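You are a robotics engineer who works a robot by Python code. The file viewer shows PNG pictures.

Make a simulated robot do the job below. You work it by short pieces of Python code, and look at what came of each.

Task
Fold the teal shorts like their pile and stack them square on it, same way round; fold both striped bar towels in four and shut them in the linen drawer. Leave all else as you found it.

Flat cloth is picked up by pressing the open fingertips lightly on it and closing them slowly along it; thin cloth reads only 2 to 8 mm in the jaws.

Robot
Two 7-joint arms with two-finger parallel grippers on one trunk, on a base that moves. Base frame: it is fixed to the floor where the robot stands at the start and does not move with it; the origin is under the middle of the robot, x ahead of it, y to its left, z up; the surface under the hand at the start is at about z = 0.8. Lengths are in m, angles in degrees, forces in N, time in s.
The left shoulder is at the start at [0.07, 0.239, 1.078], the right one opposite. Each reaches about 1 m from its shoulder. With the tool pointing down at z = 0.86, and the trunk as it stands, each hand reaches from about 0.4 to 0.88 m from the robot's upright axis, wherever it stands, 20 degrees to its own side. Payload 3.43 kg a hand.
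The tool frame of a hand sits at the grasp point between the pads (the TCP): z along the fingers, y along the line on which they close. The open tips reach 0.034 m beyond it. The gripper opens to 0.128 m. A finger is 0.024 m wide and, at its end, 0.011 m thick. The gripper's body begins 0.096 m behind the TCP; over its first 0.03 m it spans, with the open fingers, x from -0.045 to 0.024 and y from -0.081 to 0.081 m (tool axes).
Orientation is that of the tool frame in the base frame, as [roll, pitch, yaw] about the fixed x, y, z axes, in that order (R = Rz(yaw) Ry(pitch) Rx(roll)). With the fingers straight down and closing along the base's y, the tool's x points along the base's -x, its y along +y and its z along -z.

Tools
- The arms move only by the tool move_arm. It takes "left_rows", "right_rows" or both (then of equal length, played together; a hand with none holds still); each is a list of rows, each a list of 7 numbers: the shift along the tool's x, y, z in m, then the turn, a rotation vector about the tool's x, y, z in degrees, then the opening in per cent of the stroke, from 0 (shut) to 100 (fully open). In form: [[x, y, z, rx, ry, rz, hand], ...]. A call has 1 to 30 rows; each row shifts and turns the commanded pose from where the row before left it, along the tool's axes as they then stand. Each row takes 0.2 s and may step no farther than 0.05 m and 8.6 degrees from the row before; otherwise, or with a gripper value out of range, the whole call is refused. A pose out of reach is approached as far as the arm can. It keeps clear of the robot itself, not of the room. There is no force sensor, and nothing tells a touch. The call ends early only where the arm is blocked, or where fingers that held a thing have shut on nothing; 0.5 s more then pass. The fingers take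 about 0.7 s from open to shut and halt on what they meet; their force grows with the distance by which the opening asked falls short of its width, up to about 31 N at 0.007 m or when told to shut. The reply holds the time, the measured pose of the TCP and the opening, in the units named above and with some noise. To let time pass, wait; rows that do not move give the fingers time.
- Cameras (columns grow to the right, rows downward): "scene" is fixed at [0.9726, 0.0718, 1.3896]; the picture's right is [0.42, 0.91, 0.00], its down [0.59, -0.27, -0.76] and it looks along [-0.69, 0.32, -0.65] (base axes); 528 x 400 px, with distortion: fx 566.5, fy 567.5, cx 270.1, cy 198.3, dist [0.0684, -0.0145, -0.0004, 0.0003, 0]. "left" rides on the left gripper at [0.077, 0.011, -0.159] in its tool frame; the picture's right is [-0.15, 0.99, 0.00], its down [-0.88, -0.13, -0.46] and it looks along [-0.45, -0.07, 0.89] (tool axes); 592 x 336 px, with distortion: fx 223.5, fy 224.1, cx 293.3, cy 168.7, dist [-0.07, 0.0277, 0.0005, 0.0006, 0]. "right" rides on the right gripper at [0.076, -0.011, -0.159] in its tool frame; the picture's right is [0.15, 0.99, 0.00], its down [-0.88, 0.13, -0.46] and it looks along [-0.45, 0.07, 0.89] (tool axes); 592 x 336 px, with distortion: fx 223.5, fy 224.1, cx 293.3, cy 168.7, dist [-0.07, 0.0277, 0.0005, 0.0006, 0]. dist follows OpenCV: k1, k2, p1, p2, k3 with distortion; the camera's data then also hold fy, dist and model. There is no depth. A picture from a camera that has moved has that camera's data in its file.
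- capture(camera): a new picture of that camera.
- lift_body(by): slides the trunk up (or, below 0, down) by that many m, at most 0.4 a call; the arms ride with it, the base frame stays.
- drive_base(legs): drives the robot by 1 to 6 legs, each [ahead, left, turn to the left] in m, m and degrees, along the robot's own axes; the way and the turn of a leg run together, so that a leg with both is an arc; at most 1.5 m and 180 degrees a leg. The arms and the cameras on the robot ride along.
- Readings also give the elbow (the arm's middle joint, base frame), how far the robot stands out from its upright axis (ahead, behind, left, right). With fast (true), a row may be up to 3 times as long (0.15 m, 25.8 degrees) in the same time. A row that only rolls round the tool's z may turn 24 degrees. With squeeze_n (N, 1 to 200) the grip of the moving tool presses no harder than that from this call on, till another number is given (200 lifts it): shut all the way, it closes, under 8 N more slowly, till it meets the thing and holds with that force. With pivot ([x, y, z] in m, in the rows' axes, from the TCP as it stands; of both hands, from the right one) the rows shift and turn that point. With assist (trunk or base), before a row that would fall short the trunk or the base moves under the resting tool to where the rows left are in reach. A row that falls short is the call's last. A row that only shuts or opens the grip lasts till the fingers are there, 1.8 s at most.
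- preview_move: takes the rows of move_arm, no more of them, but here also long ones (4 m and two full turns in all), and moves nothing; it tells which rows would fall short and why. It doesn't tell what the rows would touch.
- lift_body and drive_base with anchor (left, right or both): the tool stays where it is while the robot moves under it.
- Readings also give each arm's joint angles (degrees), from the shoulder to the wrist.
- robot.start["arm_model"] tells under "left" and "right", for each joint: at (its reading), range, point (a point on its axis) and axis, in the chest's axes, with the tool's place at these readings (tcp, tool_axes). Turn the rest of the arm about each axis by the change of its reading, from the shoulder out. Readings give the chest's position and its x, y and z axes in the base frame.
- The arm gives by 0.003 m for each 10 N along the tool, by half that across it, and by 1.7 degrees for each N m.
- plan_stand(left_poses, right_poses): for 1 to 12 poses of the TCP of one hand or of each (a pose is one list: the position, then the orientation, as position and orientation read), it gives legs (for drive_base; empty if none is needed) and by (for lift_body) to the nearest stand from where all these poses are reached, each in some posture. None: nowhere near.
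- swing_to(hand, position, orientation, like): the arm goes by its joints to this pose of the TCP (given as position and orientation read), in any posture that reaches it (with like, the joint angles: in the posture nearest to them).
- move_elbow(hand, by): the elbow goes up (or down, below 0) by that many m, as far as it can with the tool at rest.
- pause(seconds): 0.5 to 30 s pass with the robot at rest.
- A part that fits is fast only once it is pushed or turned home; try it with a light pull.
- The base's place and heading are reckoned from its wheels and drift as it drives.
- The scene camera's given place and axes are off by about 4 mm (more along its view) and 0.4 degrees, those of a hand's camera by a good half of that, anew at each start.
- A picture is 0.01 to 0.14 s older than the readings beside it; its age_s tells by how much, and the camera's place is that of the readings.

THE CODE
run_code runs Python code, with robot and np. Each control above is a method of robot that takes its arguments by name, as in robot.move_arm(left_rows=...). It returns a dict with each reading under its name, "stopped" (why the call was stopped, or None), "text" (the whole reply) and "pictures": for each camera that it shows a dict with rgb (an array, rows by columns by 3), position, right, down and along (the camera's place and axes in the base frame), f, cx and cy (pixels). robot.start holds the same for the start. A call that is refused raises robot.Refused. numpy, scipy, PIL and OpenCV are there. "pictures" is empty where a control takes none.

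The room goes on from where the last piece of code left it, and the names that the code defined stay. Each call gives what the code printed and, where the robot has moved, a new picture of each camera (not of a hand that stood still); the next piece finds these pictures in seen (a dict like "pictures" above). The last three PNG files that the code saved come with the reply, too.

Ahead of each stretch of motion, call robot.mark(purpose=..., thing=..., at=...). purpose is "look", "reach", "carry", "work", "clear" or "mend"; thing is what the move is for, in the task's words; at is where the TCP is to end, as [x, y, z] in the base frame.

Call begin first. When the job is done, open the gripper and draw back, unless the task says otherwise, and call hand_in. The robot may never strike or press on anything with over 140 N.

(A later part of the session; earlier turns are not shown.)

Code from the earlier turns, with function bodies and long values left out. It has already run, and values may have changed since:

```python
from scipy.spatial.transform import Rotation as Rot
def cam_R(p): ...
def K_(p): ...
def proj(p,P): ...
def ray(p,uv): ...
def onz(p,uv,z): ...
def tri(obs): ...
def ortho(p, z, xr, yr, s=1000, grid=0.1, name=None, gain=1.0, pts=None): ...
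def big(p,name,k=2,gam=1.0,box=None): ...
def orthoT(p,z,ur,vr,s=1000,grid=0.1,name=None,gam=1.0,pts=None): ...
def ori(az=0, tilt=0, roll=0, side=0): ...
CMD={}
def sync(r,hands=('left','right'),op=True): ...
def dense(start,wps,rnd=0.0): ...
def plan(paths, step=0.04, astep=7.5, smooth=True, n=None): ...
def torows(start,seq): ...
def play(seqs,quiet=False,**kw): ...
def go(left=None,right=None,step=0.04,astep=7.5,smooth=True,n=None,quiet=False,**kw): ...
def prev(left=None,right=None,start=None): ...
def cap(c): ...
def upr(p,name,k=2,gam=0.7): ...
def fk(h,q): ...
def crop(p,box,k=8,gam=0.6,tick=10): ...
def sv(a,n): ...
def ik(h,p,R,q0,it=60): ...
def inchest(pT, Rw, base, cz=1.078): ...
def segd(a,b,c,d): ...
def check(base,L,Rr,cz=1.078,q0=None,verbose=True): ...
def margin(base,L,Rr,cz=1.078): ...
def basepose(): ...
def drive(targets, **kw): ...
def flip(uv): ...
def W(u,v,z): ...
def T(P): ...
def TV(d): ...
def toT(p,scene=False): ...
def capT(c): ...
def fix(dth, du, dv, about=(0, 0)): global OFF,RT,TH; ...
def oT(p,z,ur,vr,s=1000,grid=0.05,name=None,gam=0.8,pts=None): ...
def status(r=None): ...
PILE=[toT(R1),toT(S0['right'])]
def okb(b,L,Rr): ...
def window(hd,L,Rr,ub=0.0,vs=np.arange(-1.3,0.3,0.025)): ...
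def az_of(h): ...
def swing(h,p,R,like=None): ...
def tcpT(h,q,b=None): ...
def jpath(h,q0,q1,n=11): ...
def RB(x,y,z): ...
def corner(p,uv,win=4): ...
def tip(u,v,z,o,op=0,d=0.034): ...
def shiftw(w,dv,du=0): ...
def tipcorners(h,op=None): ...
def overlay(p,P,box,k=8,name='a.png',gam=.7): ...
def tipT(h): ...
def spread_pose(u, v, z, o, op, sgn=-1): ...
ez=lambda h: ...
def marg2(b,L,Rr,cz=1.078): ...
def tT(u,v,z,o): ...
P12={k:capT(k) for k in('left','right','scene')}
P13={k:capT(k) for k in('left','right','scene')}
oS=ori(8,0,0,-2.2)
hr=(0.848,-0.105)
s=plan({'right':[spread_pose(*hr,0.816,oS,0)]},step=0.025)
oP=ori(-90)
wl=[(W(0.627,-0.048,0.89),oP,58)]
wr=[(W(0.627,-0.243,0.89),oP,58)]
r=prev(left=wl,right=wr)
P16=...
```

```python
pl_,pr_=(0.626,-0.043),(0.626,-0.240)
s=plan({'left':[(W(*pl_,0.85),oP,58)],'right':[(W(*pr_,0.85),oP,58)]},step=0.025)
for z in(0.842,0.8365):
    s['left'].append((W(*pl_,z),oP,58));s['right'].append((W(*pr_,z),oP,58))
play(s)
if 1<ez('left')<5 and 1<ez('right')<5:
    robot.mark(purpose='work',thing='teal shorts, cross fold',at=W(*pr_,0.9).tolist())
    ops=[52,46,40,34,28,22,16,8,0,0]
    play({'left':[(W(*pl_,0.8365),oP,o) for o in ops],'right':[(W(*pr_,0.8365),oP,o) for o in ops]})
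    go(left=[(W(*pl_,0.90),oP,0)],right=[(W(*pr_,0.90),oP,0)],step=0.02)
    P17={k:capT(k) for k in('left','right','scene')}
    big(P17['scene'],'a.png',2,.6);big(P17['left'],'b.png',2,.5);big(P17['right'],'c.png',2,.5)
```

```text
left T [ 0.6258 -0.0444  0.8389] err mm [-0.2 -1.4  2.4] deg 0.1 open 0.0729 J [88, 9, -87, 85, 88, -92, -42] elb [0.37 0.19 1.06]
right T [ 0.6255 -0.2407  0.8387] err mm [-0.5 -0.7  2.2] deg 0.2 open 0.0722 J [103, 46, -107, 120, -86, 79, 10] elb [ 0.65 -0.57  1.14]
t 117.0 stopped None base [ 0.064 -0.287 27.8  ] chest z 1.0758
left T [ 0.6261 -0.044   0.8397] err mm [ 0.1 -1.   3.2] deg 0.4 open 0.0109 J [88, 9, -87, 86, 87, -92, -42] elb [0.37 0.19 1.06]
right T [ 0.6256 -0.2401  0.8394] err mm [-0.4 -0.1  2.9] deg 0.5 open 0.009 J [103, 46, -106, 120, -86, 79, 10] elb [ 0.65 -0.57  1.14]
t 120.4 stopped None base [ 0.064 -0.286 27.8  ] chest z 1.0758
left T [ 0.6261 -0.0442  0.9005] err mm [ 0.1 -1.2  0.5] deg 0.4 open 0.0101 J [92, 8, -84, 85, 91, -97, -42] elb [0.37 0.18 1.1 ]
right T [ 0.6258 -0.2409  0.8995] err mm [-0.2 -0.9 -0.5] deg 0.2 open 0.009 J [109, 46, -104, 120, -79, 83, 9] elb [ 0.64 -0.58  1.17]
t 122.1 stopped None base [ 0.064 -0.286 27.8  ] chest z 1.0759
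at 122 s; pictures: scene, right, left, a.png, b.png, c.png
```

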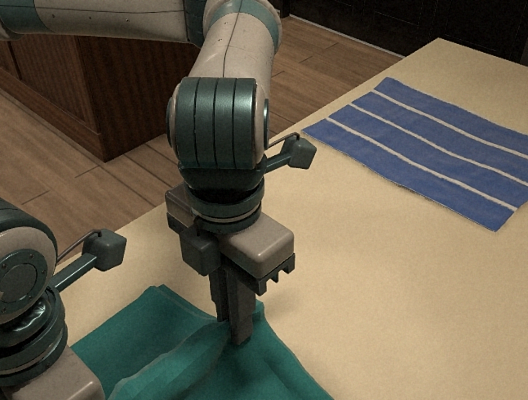

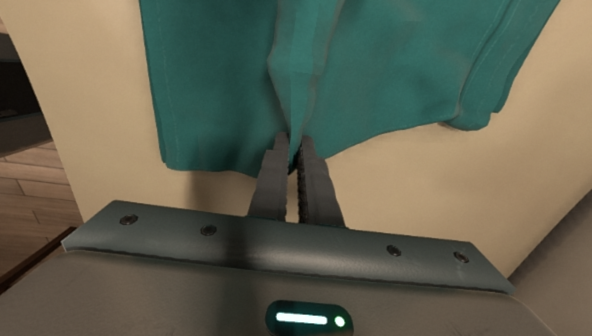

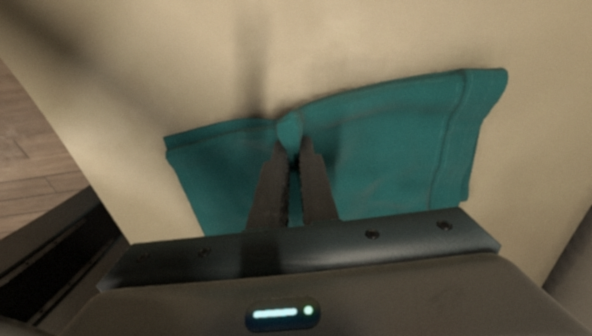

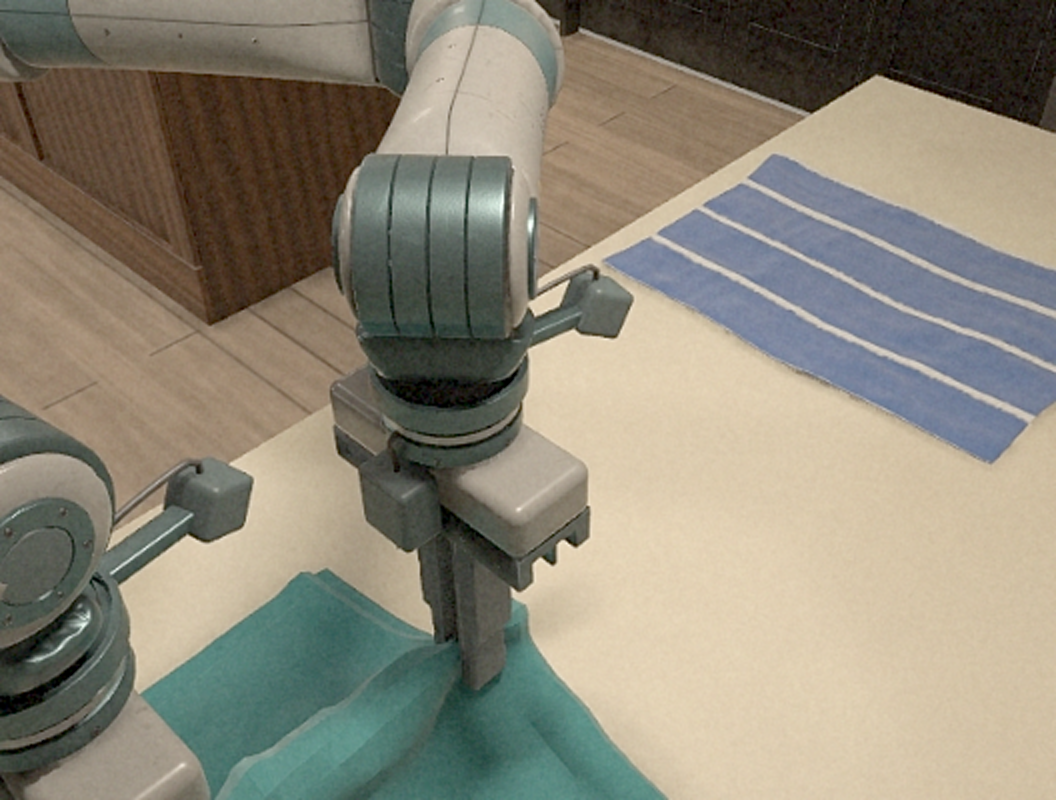

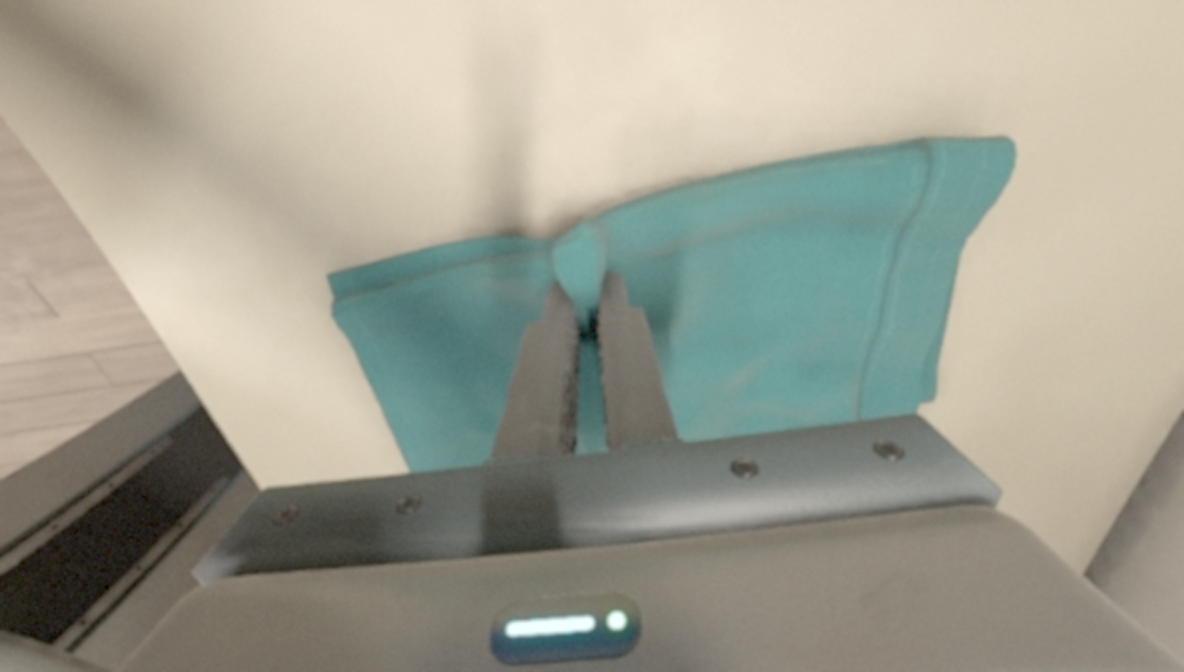

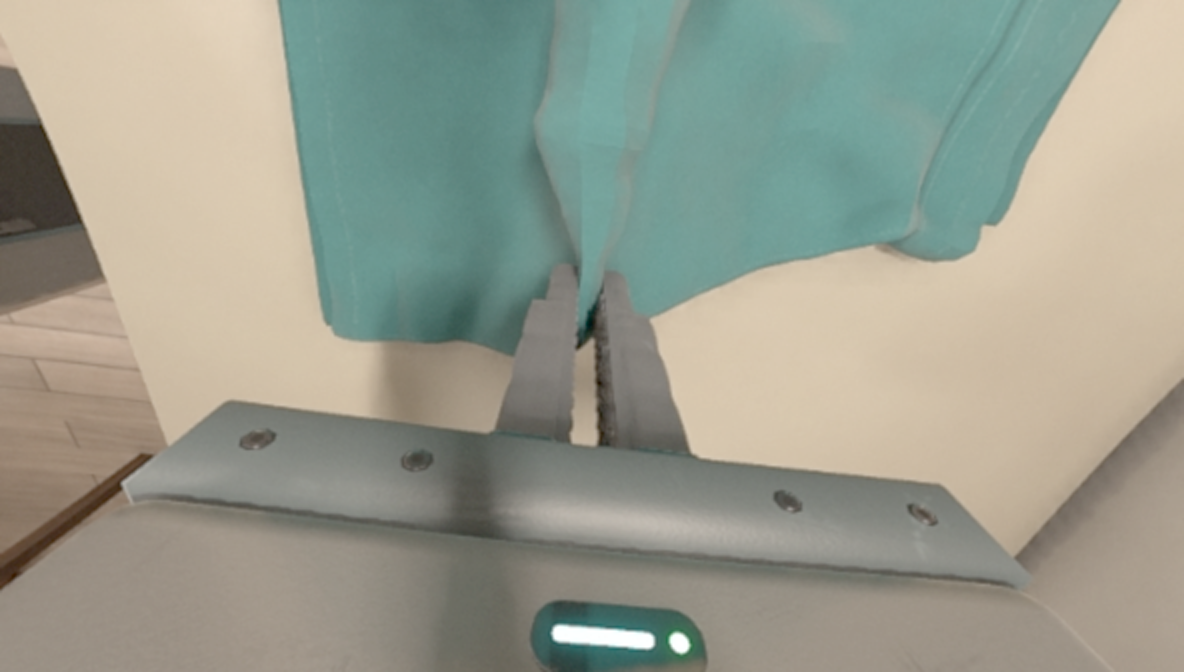

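```python
ims=[oT(p,0.0,(-0.7,1.2),(-2.0,-0.3),s=330,grid=0.25,gam=.6) for p in(P13['left'],P12['left'],P17['right'],P16['left'],PILE[0],P13['right'])]
sv(np.vstack([np.hstack(ims[:3]),np.hstack(ims[3:])]),'a.png')
sv(crop(P13['left'],(0,0,200,300),4,.5,20),'b.png')
for b in[(0.22,-1.15,52),(0.25,-1.15,55),(0.28,-1.17,58),(0.3,-1.2,60),(0.35,-1.2,65),(0.35,-1.15,62)]:
    print(b,[marg2(b,tT(0.63,v,z,ori(0,0,0,t)),tT(0.827,v,z,ori(0,0,0,t))) for v,z,t in[(-0.41,1.10,40),(-0.52,0.99,48),(-0.675,0.85,60),(-0.74,0.88,60)]])
```

```text
(0.22, -1.15, 52) [(-1, np.float64(0.16915177709793675)), (np.float64(11.9), np.float64(0.2)), (np.float64(0.1), np.float64(0.2)), (np.float64(0.4), np.float64(0.2))]
(0.25, -1.15, 55) [(np.float64(-1.2), np.float64(0.18)), (np.float64(11.8), np.float64(0.2)), (np.float64(0.2), np.float64(0.2)), (np.float64(0.5), np.float64(0.2))]
(0.28, -1.17, 58) [(np.float64(8.7), np.float64(0.19)), (np.float64(13.4), np.float64(0.2)), (np.float64(0.2), np.float64(0.2)), (np.float64(0.5), np.float64(0.2))]
(0.3, -1.2, 60) [(np.float64(-8.1), np.float64(0.19)), (np.float64(16.0), np.float64(0.2)), (np.float64(0.1), np.float64(0.2)), (np.float64(0.4), np.float64(0.2))]
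(0.35, -1.2, 65) [(np.float64(23.4), np.float64(0.2)), (np.float64(16.5), np.float64(0.2)), (np.float64(0.1), np.float64(0.2)), (np.float64(0.6), np.float64(0.2))]
(0.35, -1.15, 62) [(np.float64(18.1), np.float64(0.2)), (np.float64(10.9), np.float64(0.2)), (np.float64(0.9), np.float64(0.2)), (np.float64(1.2), np.float64(0.2))]
at 122 s; pictures: a.png, b.png
```

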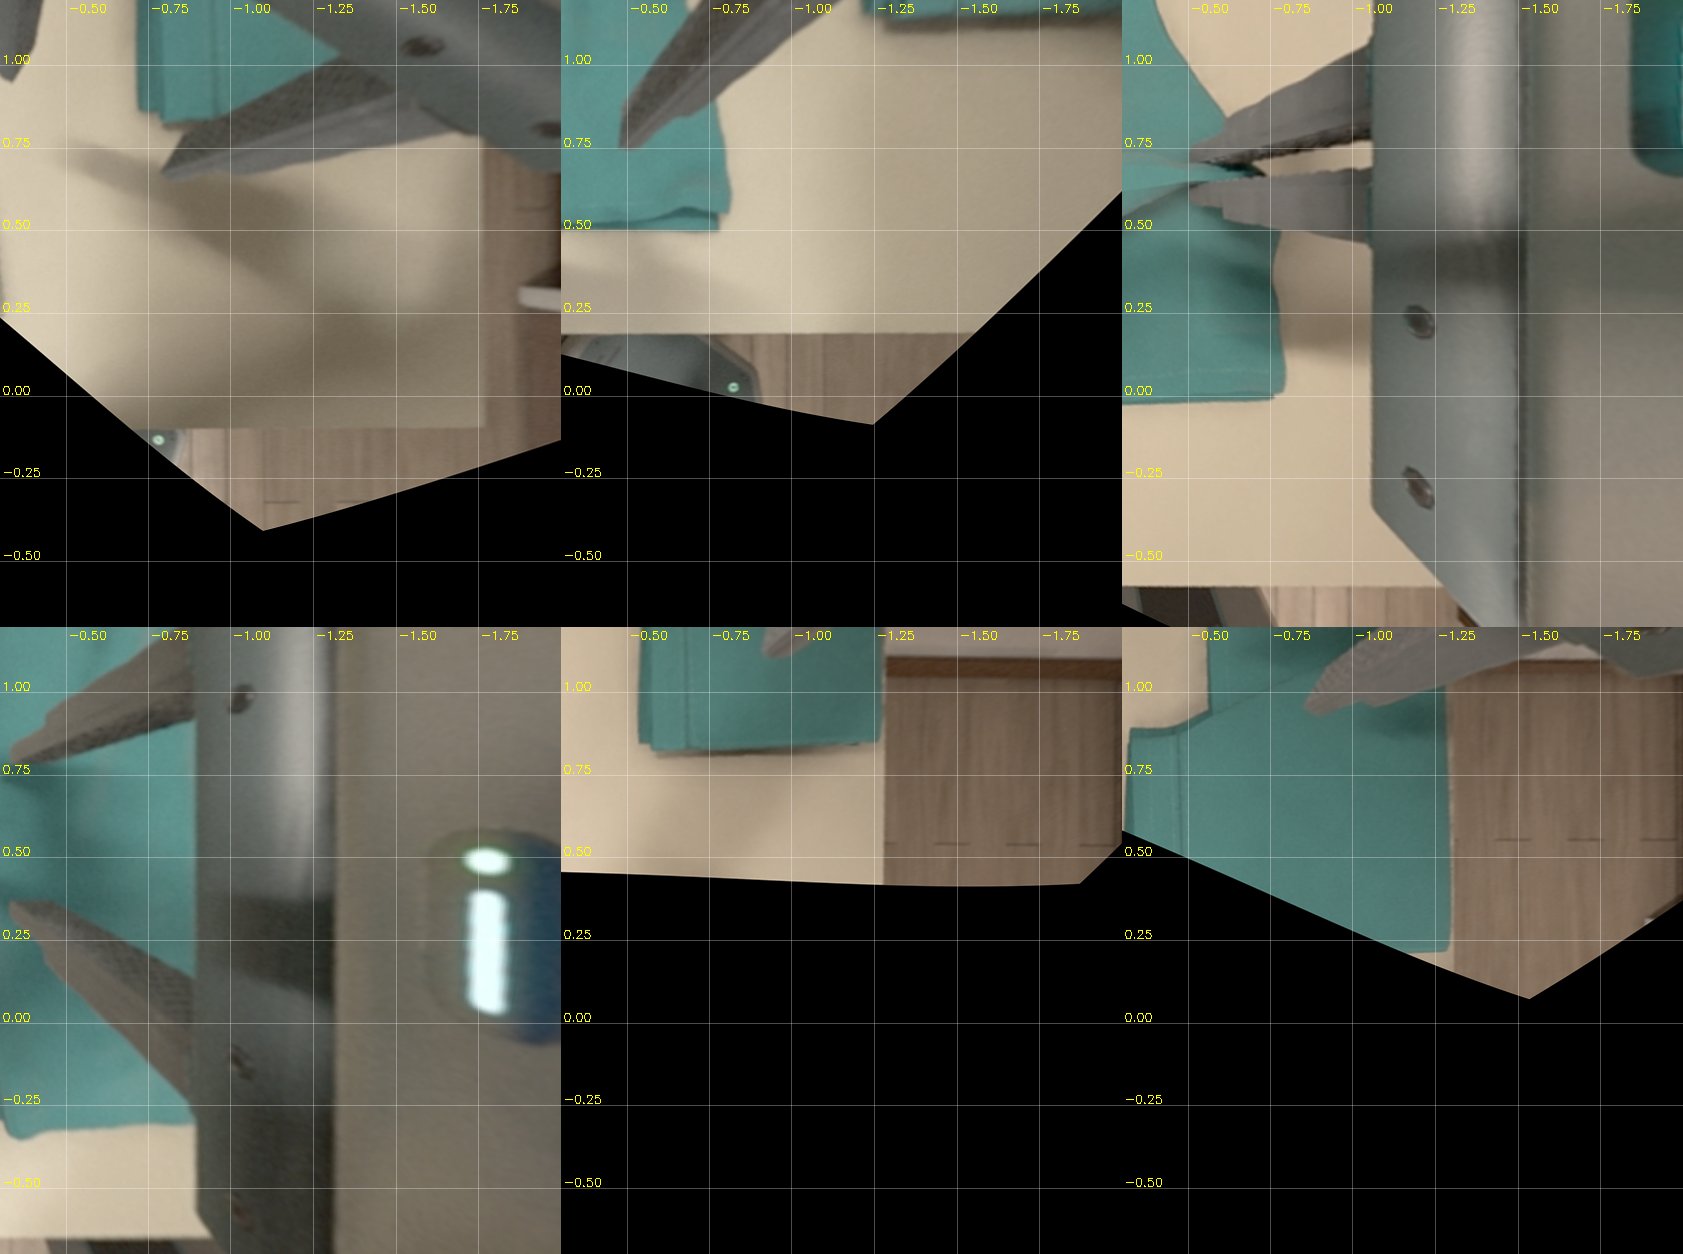

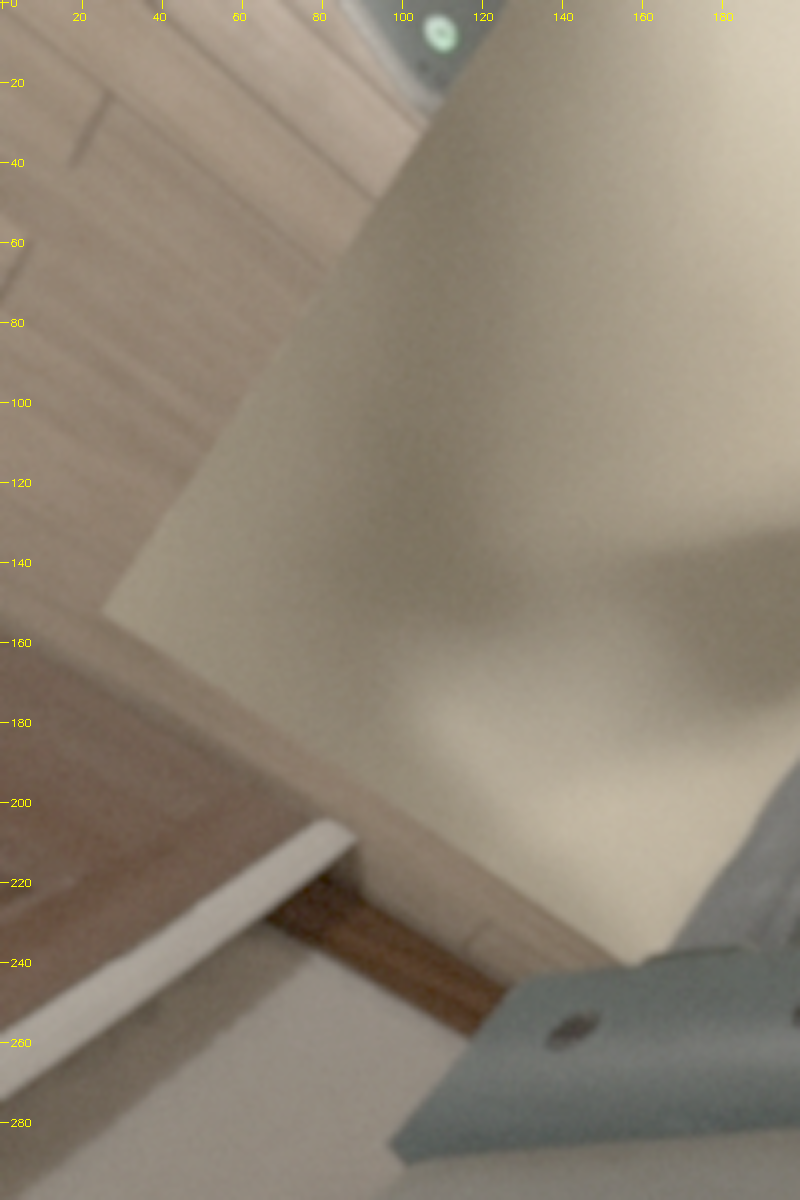

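```python
def rebase(w,b2,b1=None):
    # pose w meant for the base at b2 -> the same pose relative to the base at b1 (now)
    b1=basepose() if b1 is None else b1
    Rz=Rot.from_euler('z',b1[2]-b2[2],degrees=True)
    p=Rz.apply(T(w[0])-[b2[0],b2[1],0])+[b1[0],b1[1],0]
    return (W(*p),Rz*w[1],w[2])
def pair(c,z,ang,t,d=0.197,op=0):
    # both tips astride centre c; ang: heading of the closing line's +y turned -90 (ang=-90 at the pinch, 0 at the pile)
    o=ori(ang,0,0,t);e=np.array([np.cos(np.radians(ang)),np.sin(np.radians(ang))])
    return tip(*(np.array(c)-e*d/2),z,o,op),tip(*(np.array(c)+e*d/2),z,o,op)
B2=(0.28,-1.17,58)
up=[pair((0.626,-0.1415),0.95,-90,5),pair((0.64,-0.1415),1.06,-90,22)]
carry=[rebase(w,B2) for w in pair((0.728,-0.41),1.10,0,48)]
print([T(w[0]).round(3) for w in carry])
cc=(T(carry[0][0]+carry[0][1].apply([0,0,.034]))+T(carry[1][0]+carry[1][1].apply([0,0,.034])))/2;ca=basepose()[2]-B2[2]
turn=[pair(np.array([0.64,-0.1415])*(1-s)+cc[:2]*s,1.06+0.04*min(1,2*s),-90+(ca+90)*s,22+26*s) for s in(0.25,0.5,0.75,1)]
lay=[pair((0.728,v),z,0,t) for v,z,t in[(-0.42,1.035,48),(-0.47,1.015,50),(-0.53,0.985,53),(-0.6,0.925,57),(-0.675,0.852,62),(-0.74,0.88,62)]]
wl=[w[0] for w in up+turn]+[rebase(w[0],B2) for w in lay];wr=[w[1] for w in up+turn]+[rebase(w[1],B2) for w in lay]
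prev(left=wl,right=wr)
```

```text
[array([0.736, 0.173, 1.123]), array([0.906, 0.074, 1.123])]
every row is in reach
at 122 s; pictures: scene
```

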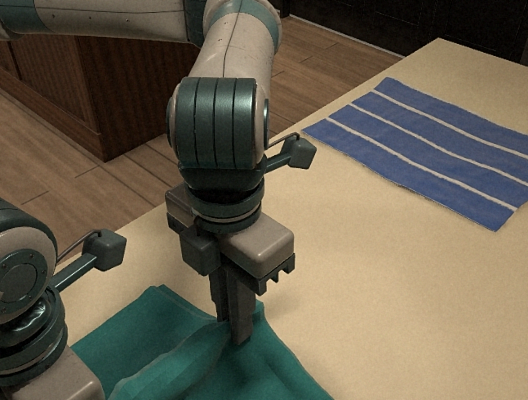

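```python
robot.mark(purpose='carry',thing='teal shorts to their pile',at=turn[-1][1][0].tolist())
go(left=[w[0] for w in up+turn[:2]],right=[w[1] for w in up+turn[:2]],step=0.03,astep=5)
P18={k:capT(k) for k in('left','right','scene')}
big(P18['scene'],'a.png',2,.6);big(P18['left'],'b.png',2,.5);big(P18['right'],'c.png',2,.5)
```

```text
left T [0.6709 0.0766 1.1285] err mm [ 0.2 -0.9  0.6] deg 0.1 open 0.0097 J [110, 18, -80, 90, 74, -96, -18] elb [0.31 0.23 1.22]
right T [ 0.7687 -0.0938  1.1278] err mm [-0.2 -0.4 -0.1] deg 0.3 open 0.009 J [120, 33, -96, 96, -95, 81, -28] elb [ 0.62 -0.49  1.26]
t 125.7 stopped None base [ 0.064 -0.286 27.8  ] chest z 1.0767
at 126 s; pictures: scene, right, left, a.png, b.png, c.png
```

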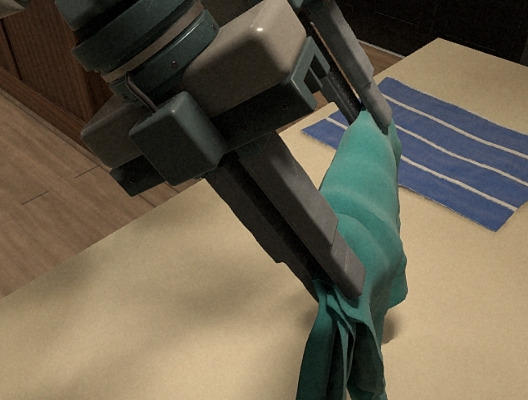

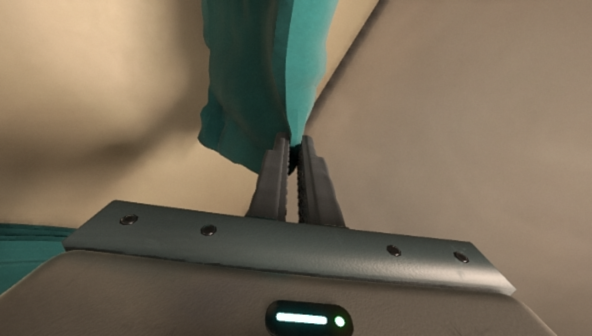

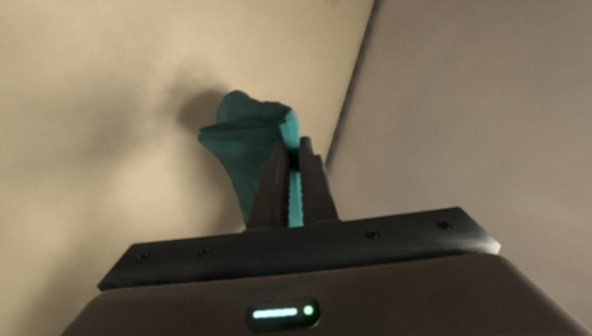

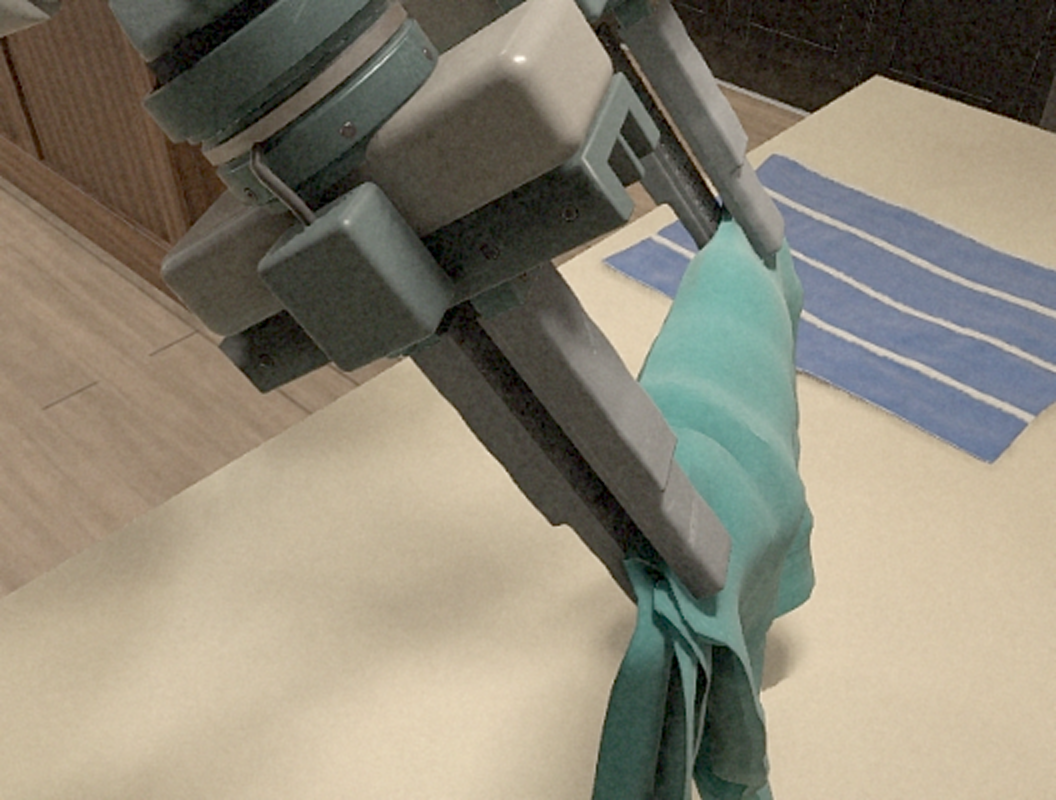

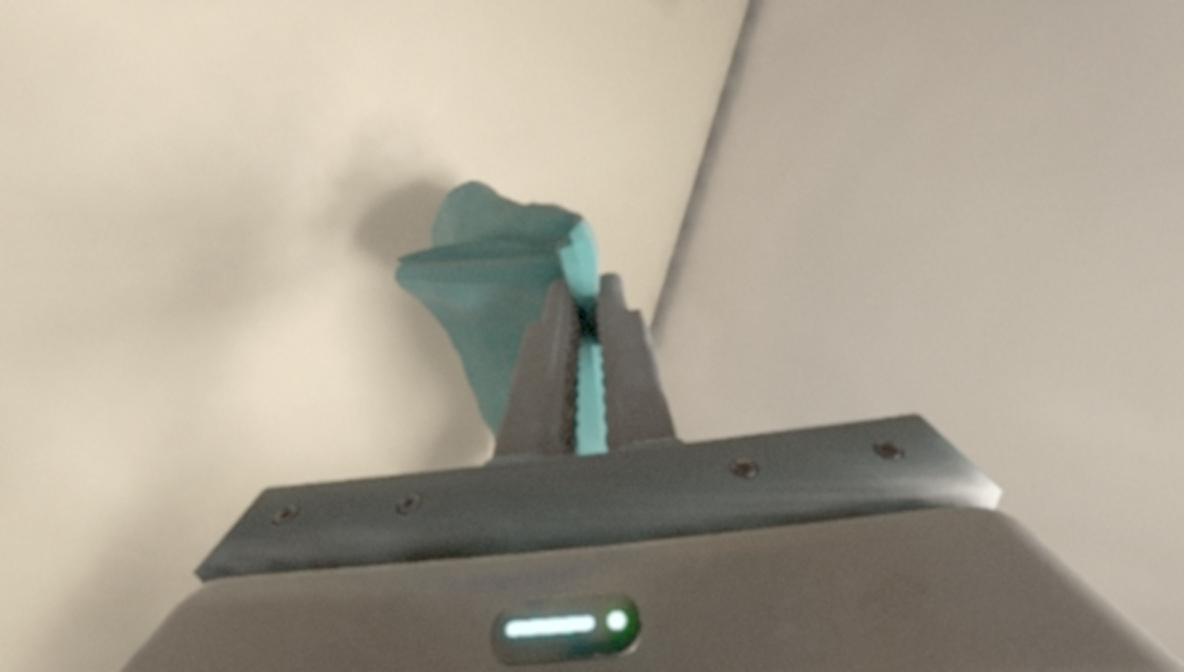

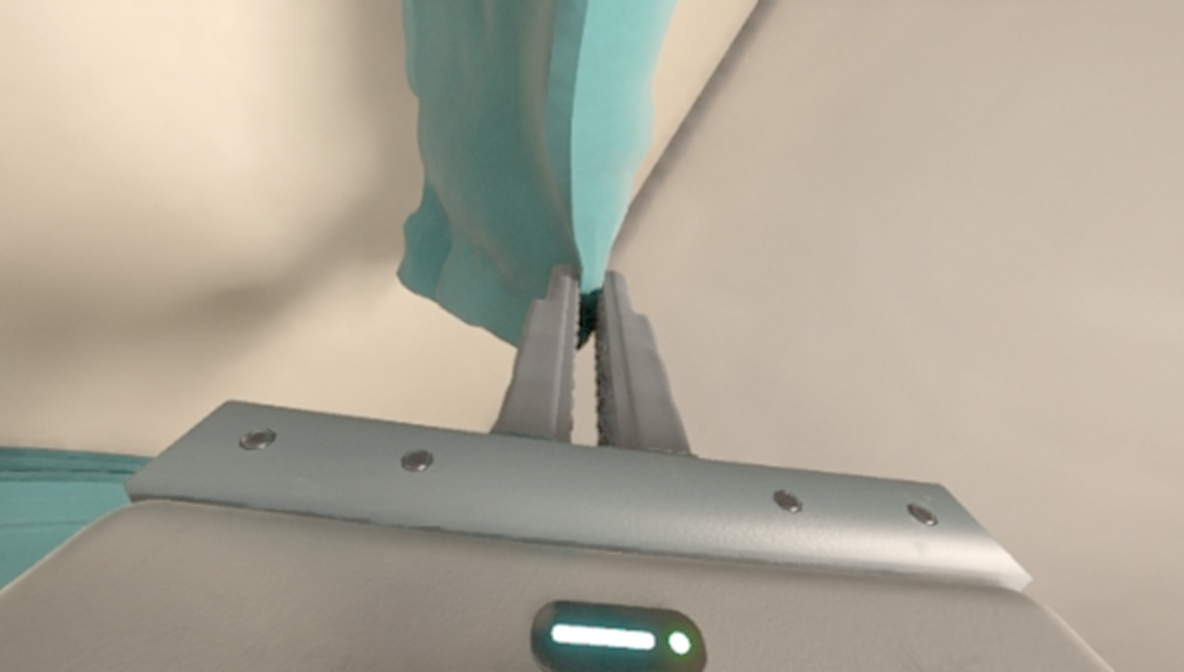

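```python
robot.mark(purpose='carry',thing='teal shorts to their pile',at=W(0.827,-0.43,1.12).tolist())
go(left=[w[0] for w in turn[2:]],right=[w[1] for w in turn[2:]],step=0.035,astep=6,quiet=True)
drive([(-0.05,-0.87,40),B2])
P19={k:capT(k) for k in('left','right','scene')}
oT(P19['left'],0.83,(0.3,1.1),(-0.8,0.0),s=1200,name='a.png',gam=.6);oT(P19['right'],0.83,(0.3,1.1),(-0.8,0.0),s=1200,name='b.png',gam=.6)
```

```text
left T [ 0.6368 -0.4329  1.1234] err mm [0. 0. 0.] deg 0.0 open 0.007 J [110, 10, -90, 70, 58, -99, -4] elb [ 0.3  -0.62  1.22]
right T [ 0.8329 -0.4362  1.1233] err mm [0. 0. 0.] deg 0.0 open 0.0082 J [105, 16, -86, 50, -87, 58, -86] elb [ 0.81 -0.94  1.19]
t 135.1 stopped None base [ 0.278 -1.164 57.4  ] chest z 1.0759
base T [ 0.278 -1.164 57.4  ]
at 135 s; pictures: scene, right, left, a.png, b.png
```

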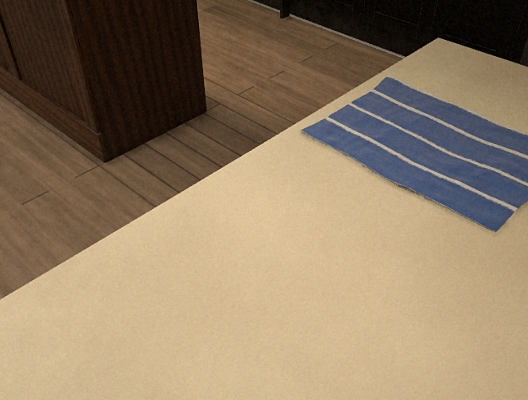

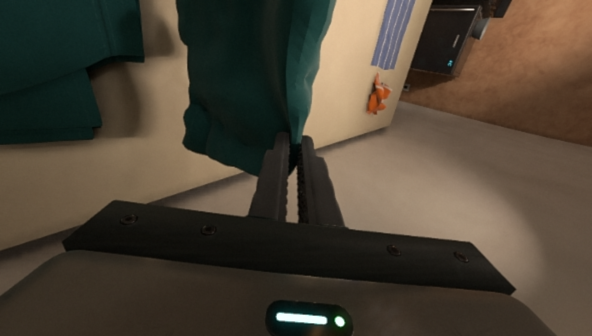

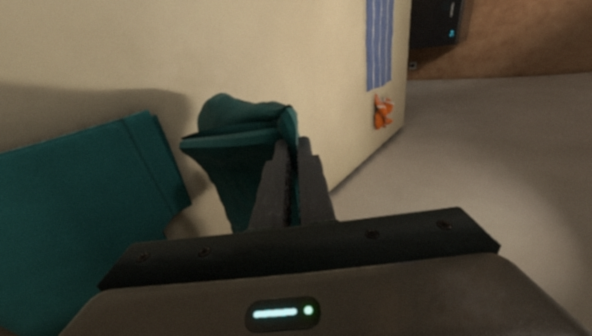

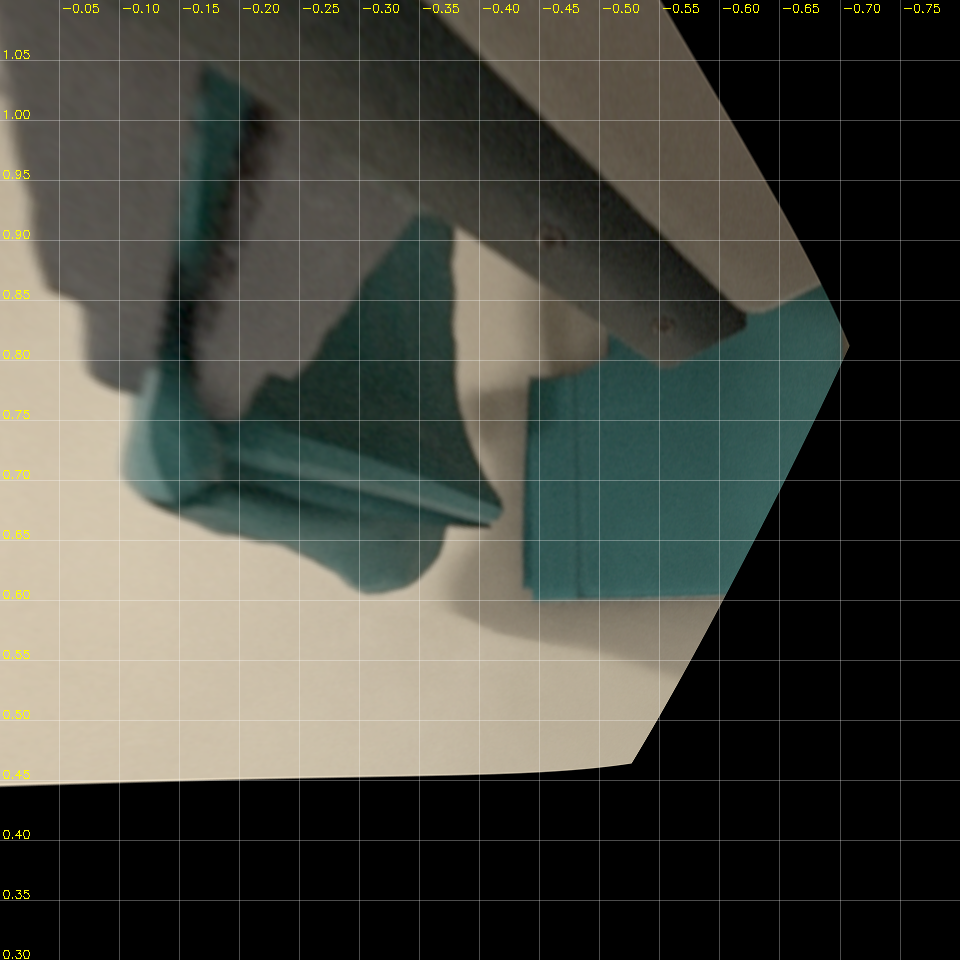

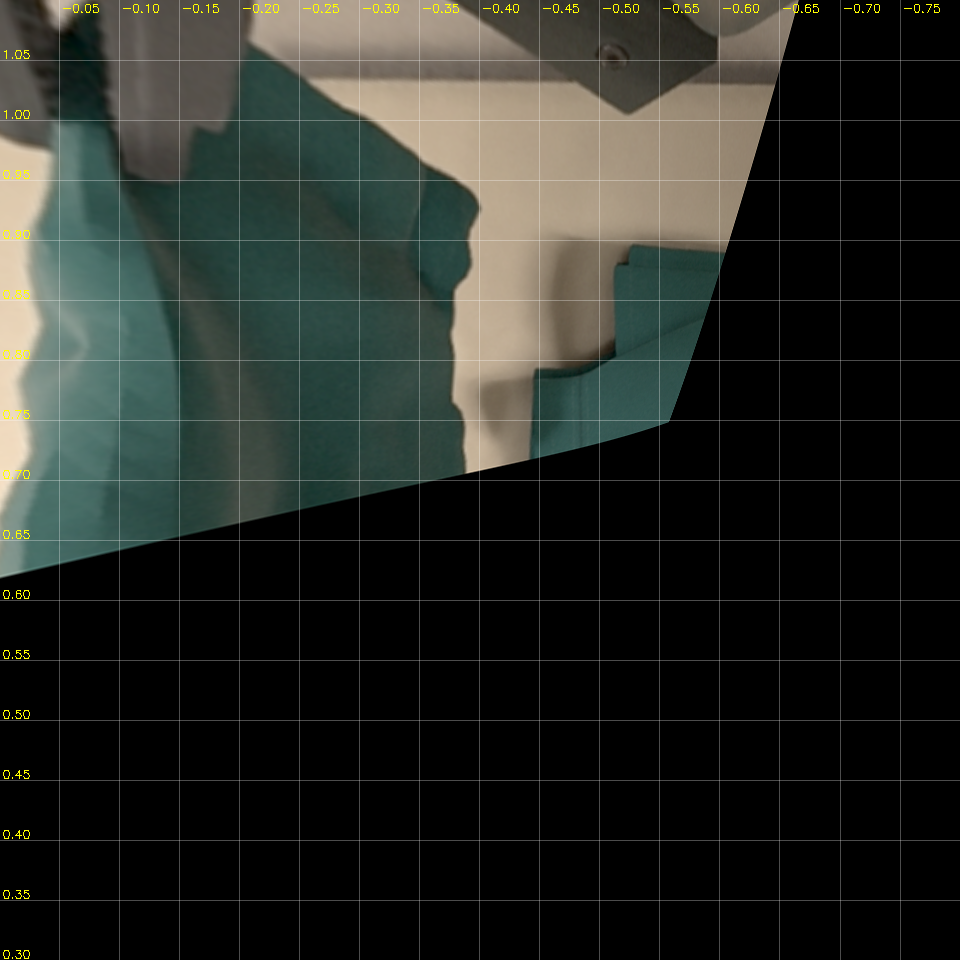

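```python
uc=0.7345
print(tipT('left'),tipT('right'))
lay1=[pair((uc,v),z,0,t) for v,z,t in[(-0.365,1.045,50),(-0.39,1.0,50),(-0.44,0.982,52),(-0.52,0.965,54)]]
lay2=[pair((uc,v),z,0,t) for v,z,t in[(-0.60,0.92,58),(-0.684,0.858,64),(-0.75,0.885,64)]]
r=prev(left=[w[0] for w in lay1+lay2],right=[w[1] for w in lay1+lay2])
if 'every row' in r['text']:
    robot.mark(purpose='carry',thing='teal shorts onto their pile',at=lay2[1][1][0].tolist())
    go(left=[w[0] for w in lay1],right=[w[1] for w in lay1],step=0.02,astep=5)
    P20={k:capT(k) for k in('left','right','scene')}
    big(P20['left'],'b.png',2,.5);big(P20['right'],'c.png',2,.5)
```

```text
[ 0.63717334 -0.40758716  1.10069373] [ 0.83324834 -0.41094884  1.10054956]
every row is in reach
left T [ 0.6361 -0.5478  0.9845] err mm [ 0.1 -0.3 -0.5] deg 0.1 open 0.007 J [106, 6, -104, 94, 58, -103, 27] elb [ 0.32 -0.62  1.19]
right T [ 0.8328 -0.5486  0.9846] err mm [-0.2 -1.1 -0.4] deg 0.3 open 0.0082 J [96, 39, -91, 92, -110, 42, -60] elb [ 0.91 -1.07  1.11]
t 141.0 stopped None base [ 0.278 -1.164 57.4  ] chest z 1.076
at 141 s; pictures: scene, right, left, b.png, c.png
```

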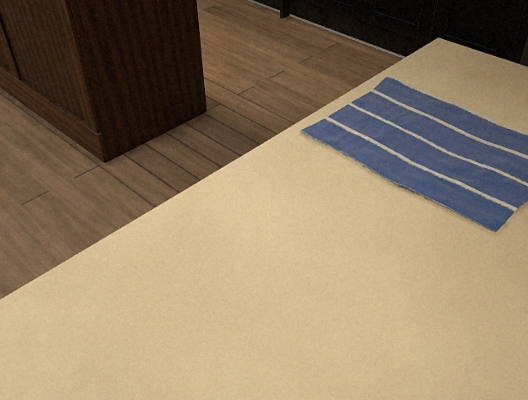

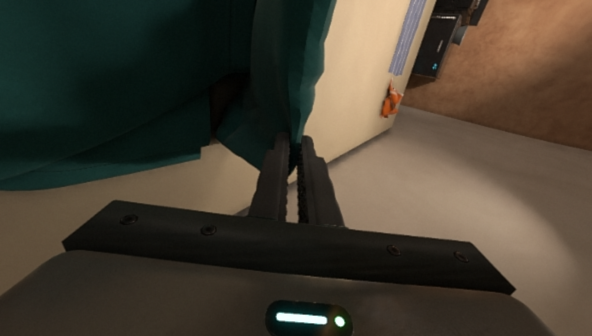

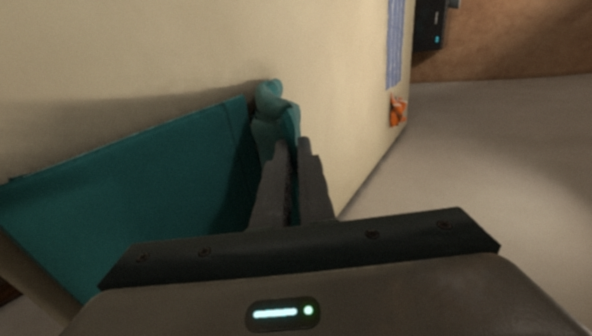

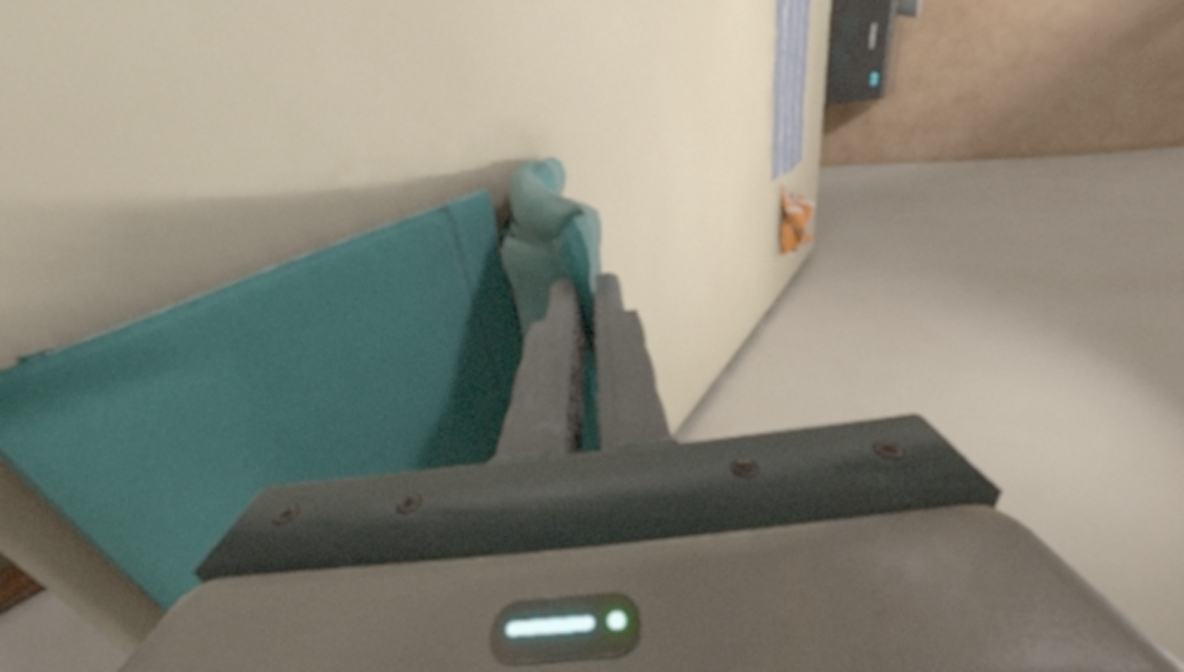

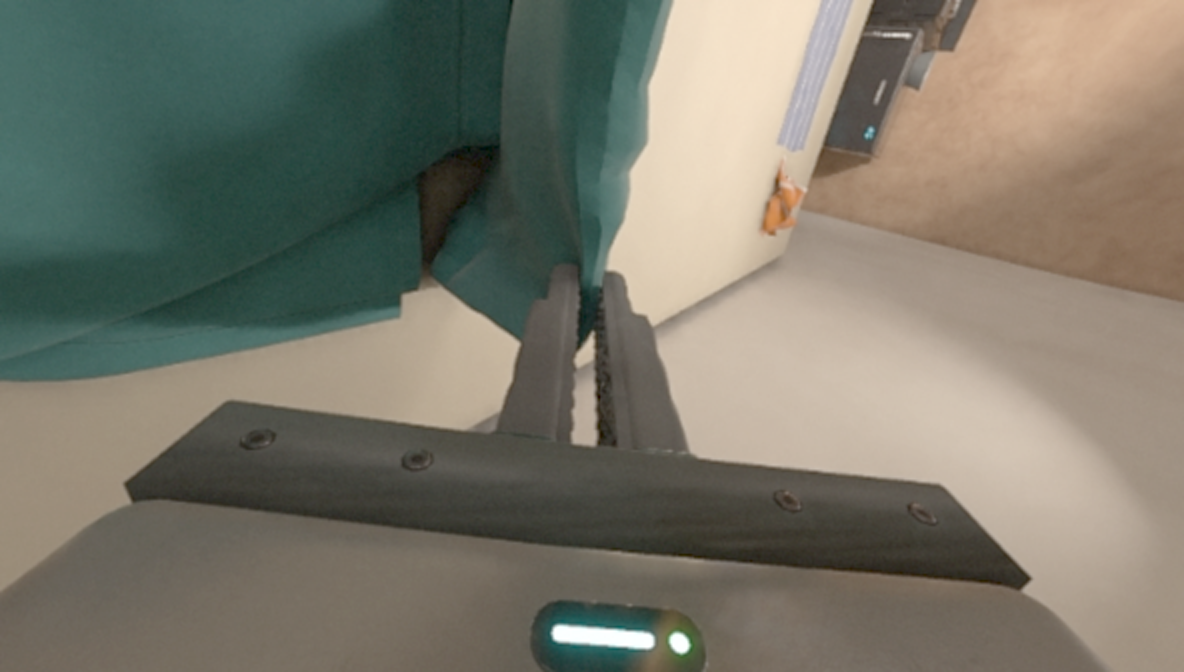

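```python
lay2=[pair((uc,v),z,0,t) for v,z,t in[(-0.60,0.925,58),(-0.655,0.885,63),(-0.684,0.855,68)]]
r=prev(left=[w[0] for w in lay2],right=[w[1] for w in lay2])
if 'every row' in r['text']:
    go(left=[w[0] for w in lay2],right=[w[1] for w in lay2],step=0.02,astep=5)
    P21={k:capT(k) for k in('left','right','scene')}
    big(P21['left'],'b.png',2,.5);big(P21['right'],'c.png',2,.5)
```

```text
every row is in reach
left T [ 0.6358 -0.7152  0.8676] err mm [-0.2  0.3 -0.1] deg 0.2 open 0.007 J [106, -18, -122, 103, 65, -111, 62] elb [ 0.46 -0.74  1.17]
right T [ 0.8336 -0.7161  0.8671] err mm [ 0.6 -0.5 -0.6] deg 0.1 open 0.0082 J [67, 63, -81, 120, -156, 29, -33] elb [ 0.94 -1.26  0.99]
t 144.0 stopped None base [ 0.278 -1.164 57.4  ] chest z 1.0759
at 144 s; pictures: scene, right, left, b.png, c.png
```

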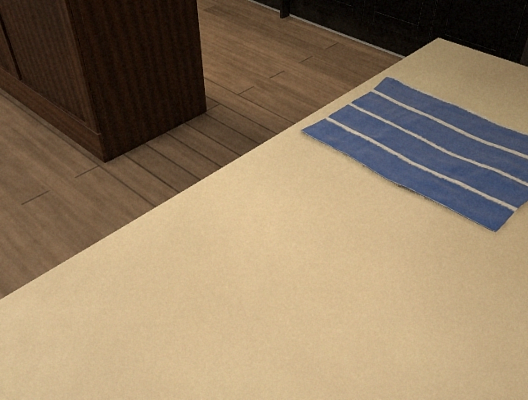

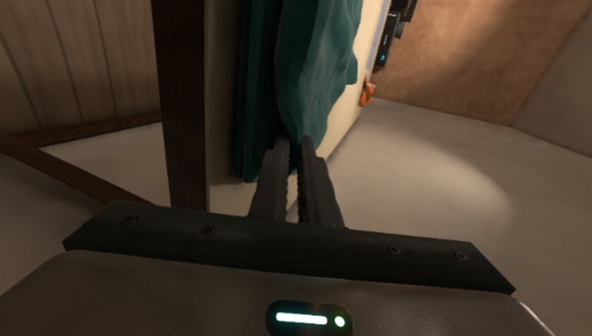

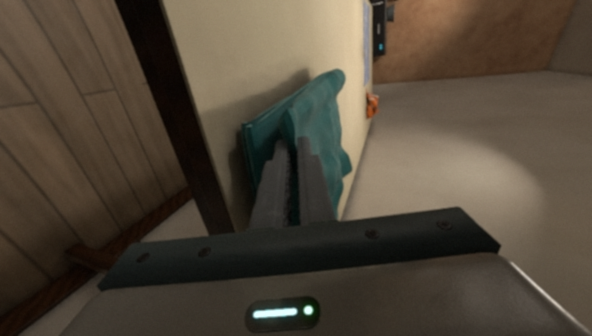

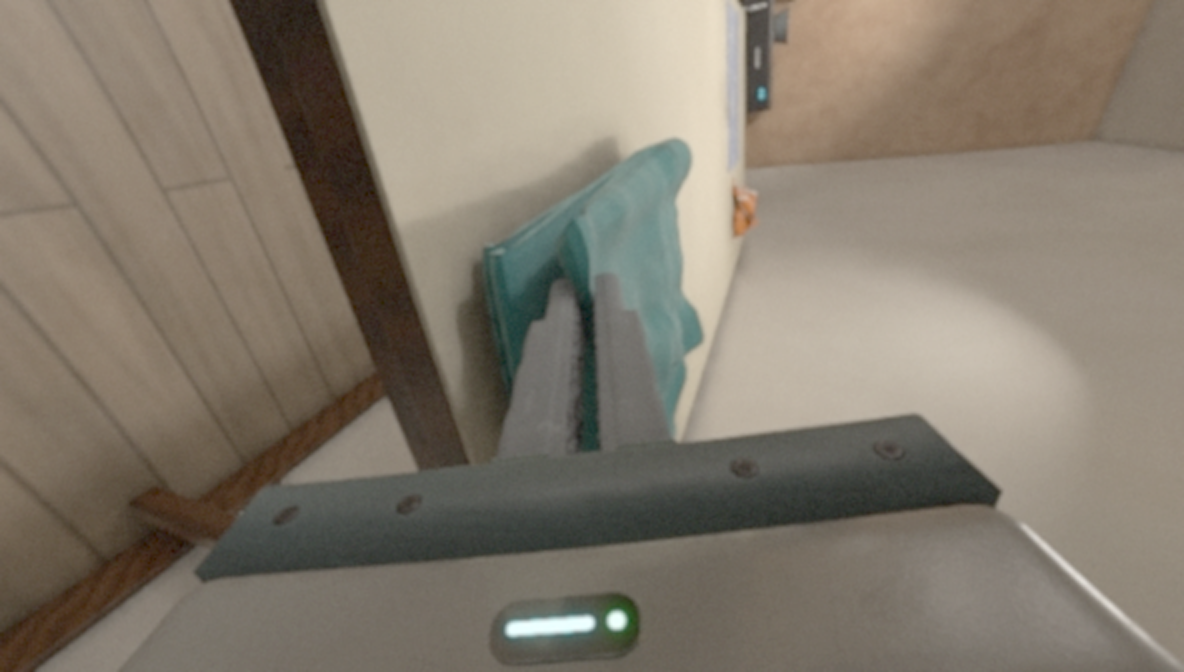

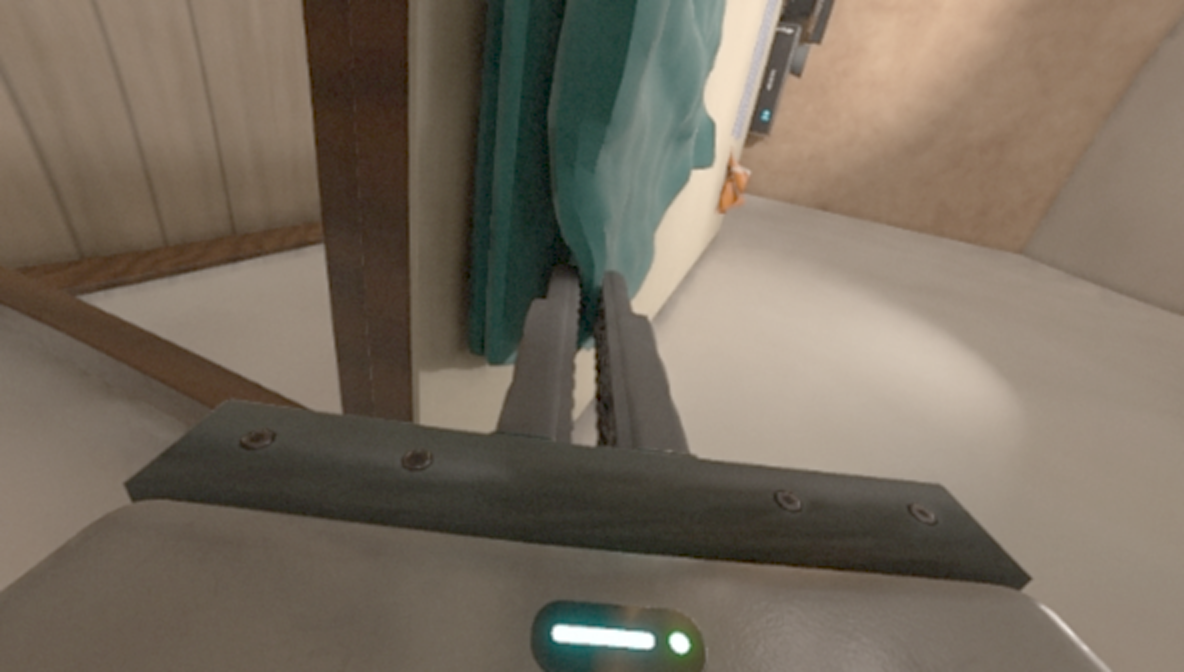

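```python
sv(crop(P21['left'],(225,55,365,200),7,.5),'a.png');sv(crop(P21['right'],(225,60,375,200),7,.5),'b.png')
pl=P21['left']
print('pile corner',onz(pl,[(249,125)],0.833).round(3),'P20',onz(P20['left'],[(243,96),(3,187)],0.832).round(3))
for z in(0.845,0.855,0.865): print(z,onz(pl,[(287,111),(336,70),(344,76)],z).round(3).tolist())
def onplane(p,uv,ax,val):
    d=ray(p,uv);o=np.array(p['position']);return o+d*((val-o[ax])/d[:,ax])[:,None]
for u in(0.595,0.605,0.615): print(u,onplane(pl,[(287,111),(338,70)],0,u).round(3).tolist())
print('far pile fold corner',onz(P21['right'],[(255,181)],0.833).round(3))
```

```text
pile corner [[ 0.604 -0.713  0.833]] P20 [[ 0.6   -0.452  0.832]
 [ 0.61  -0.692  0.832]]
0.845 [[0.607, -0.665, 0.845], [0.593, -0.445, 0.845], [0.612, -0.376, 0.845]]
0.855 [[0.602, -0.685, 0.855], [0.589, -0.489, 0.855], [0.606, -0.428, 0.855]]
0.865 [[0.597, -0.706, 0.865], [0.586, -0.534, 0.865], [0.6, -0.48, 0.865]]
0.595 [[0.595, -0.713, 0.868], [0.595, -0.425, 0.844]]
0.605 [[0.605, -0.672, 0.848], [0.605, -0.302, 0.817]]
0.615 [[0.615, -0.63, 0.828], [0.615, -0.178, 0.791]]
far pile fold corner [[ 0.865 -0.711  0.833]]
at 144 s; pictures: a.png, b.png
```

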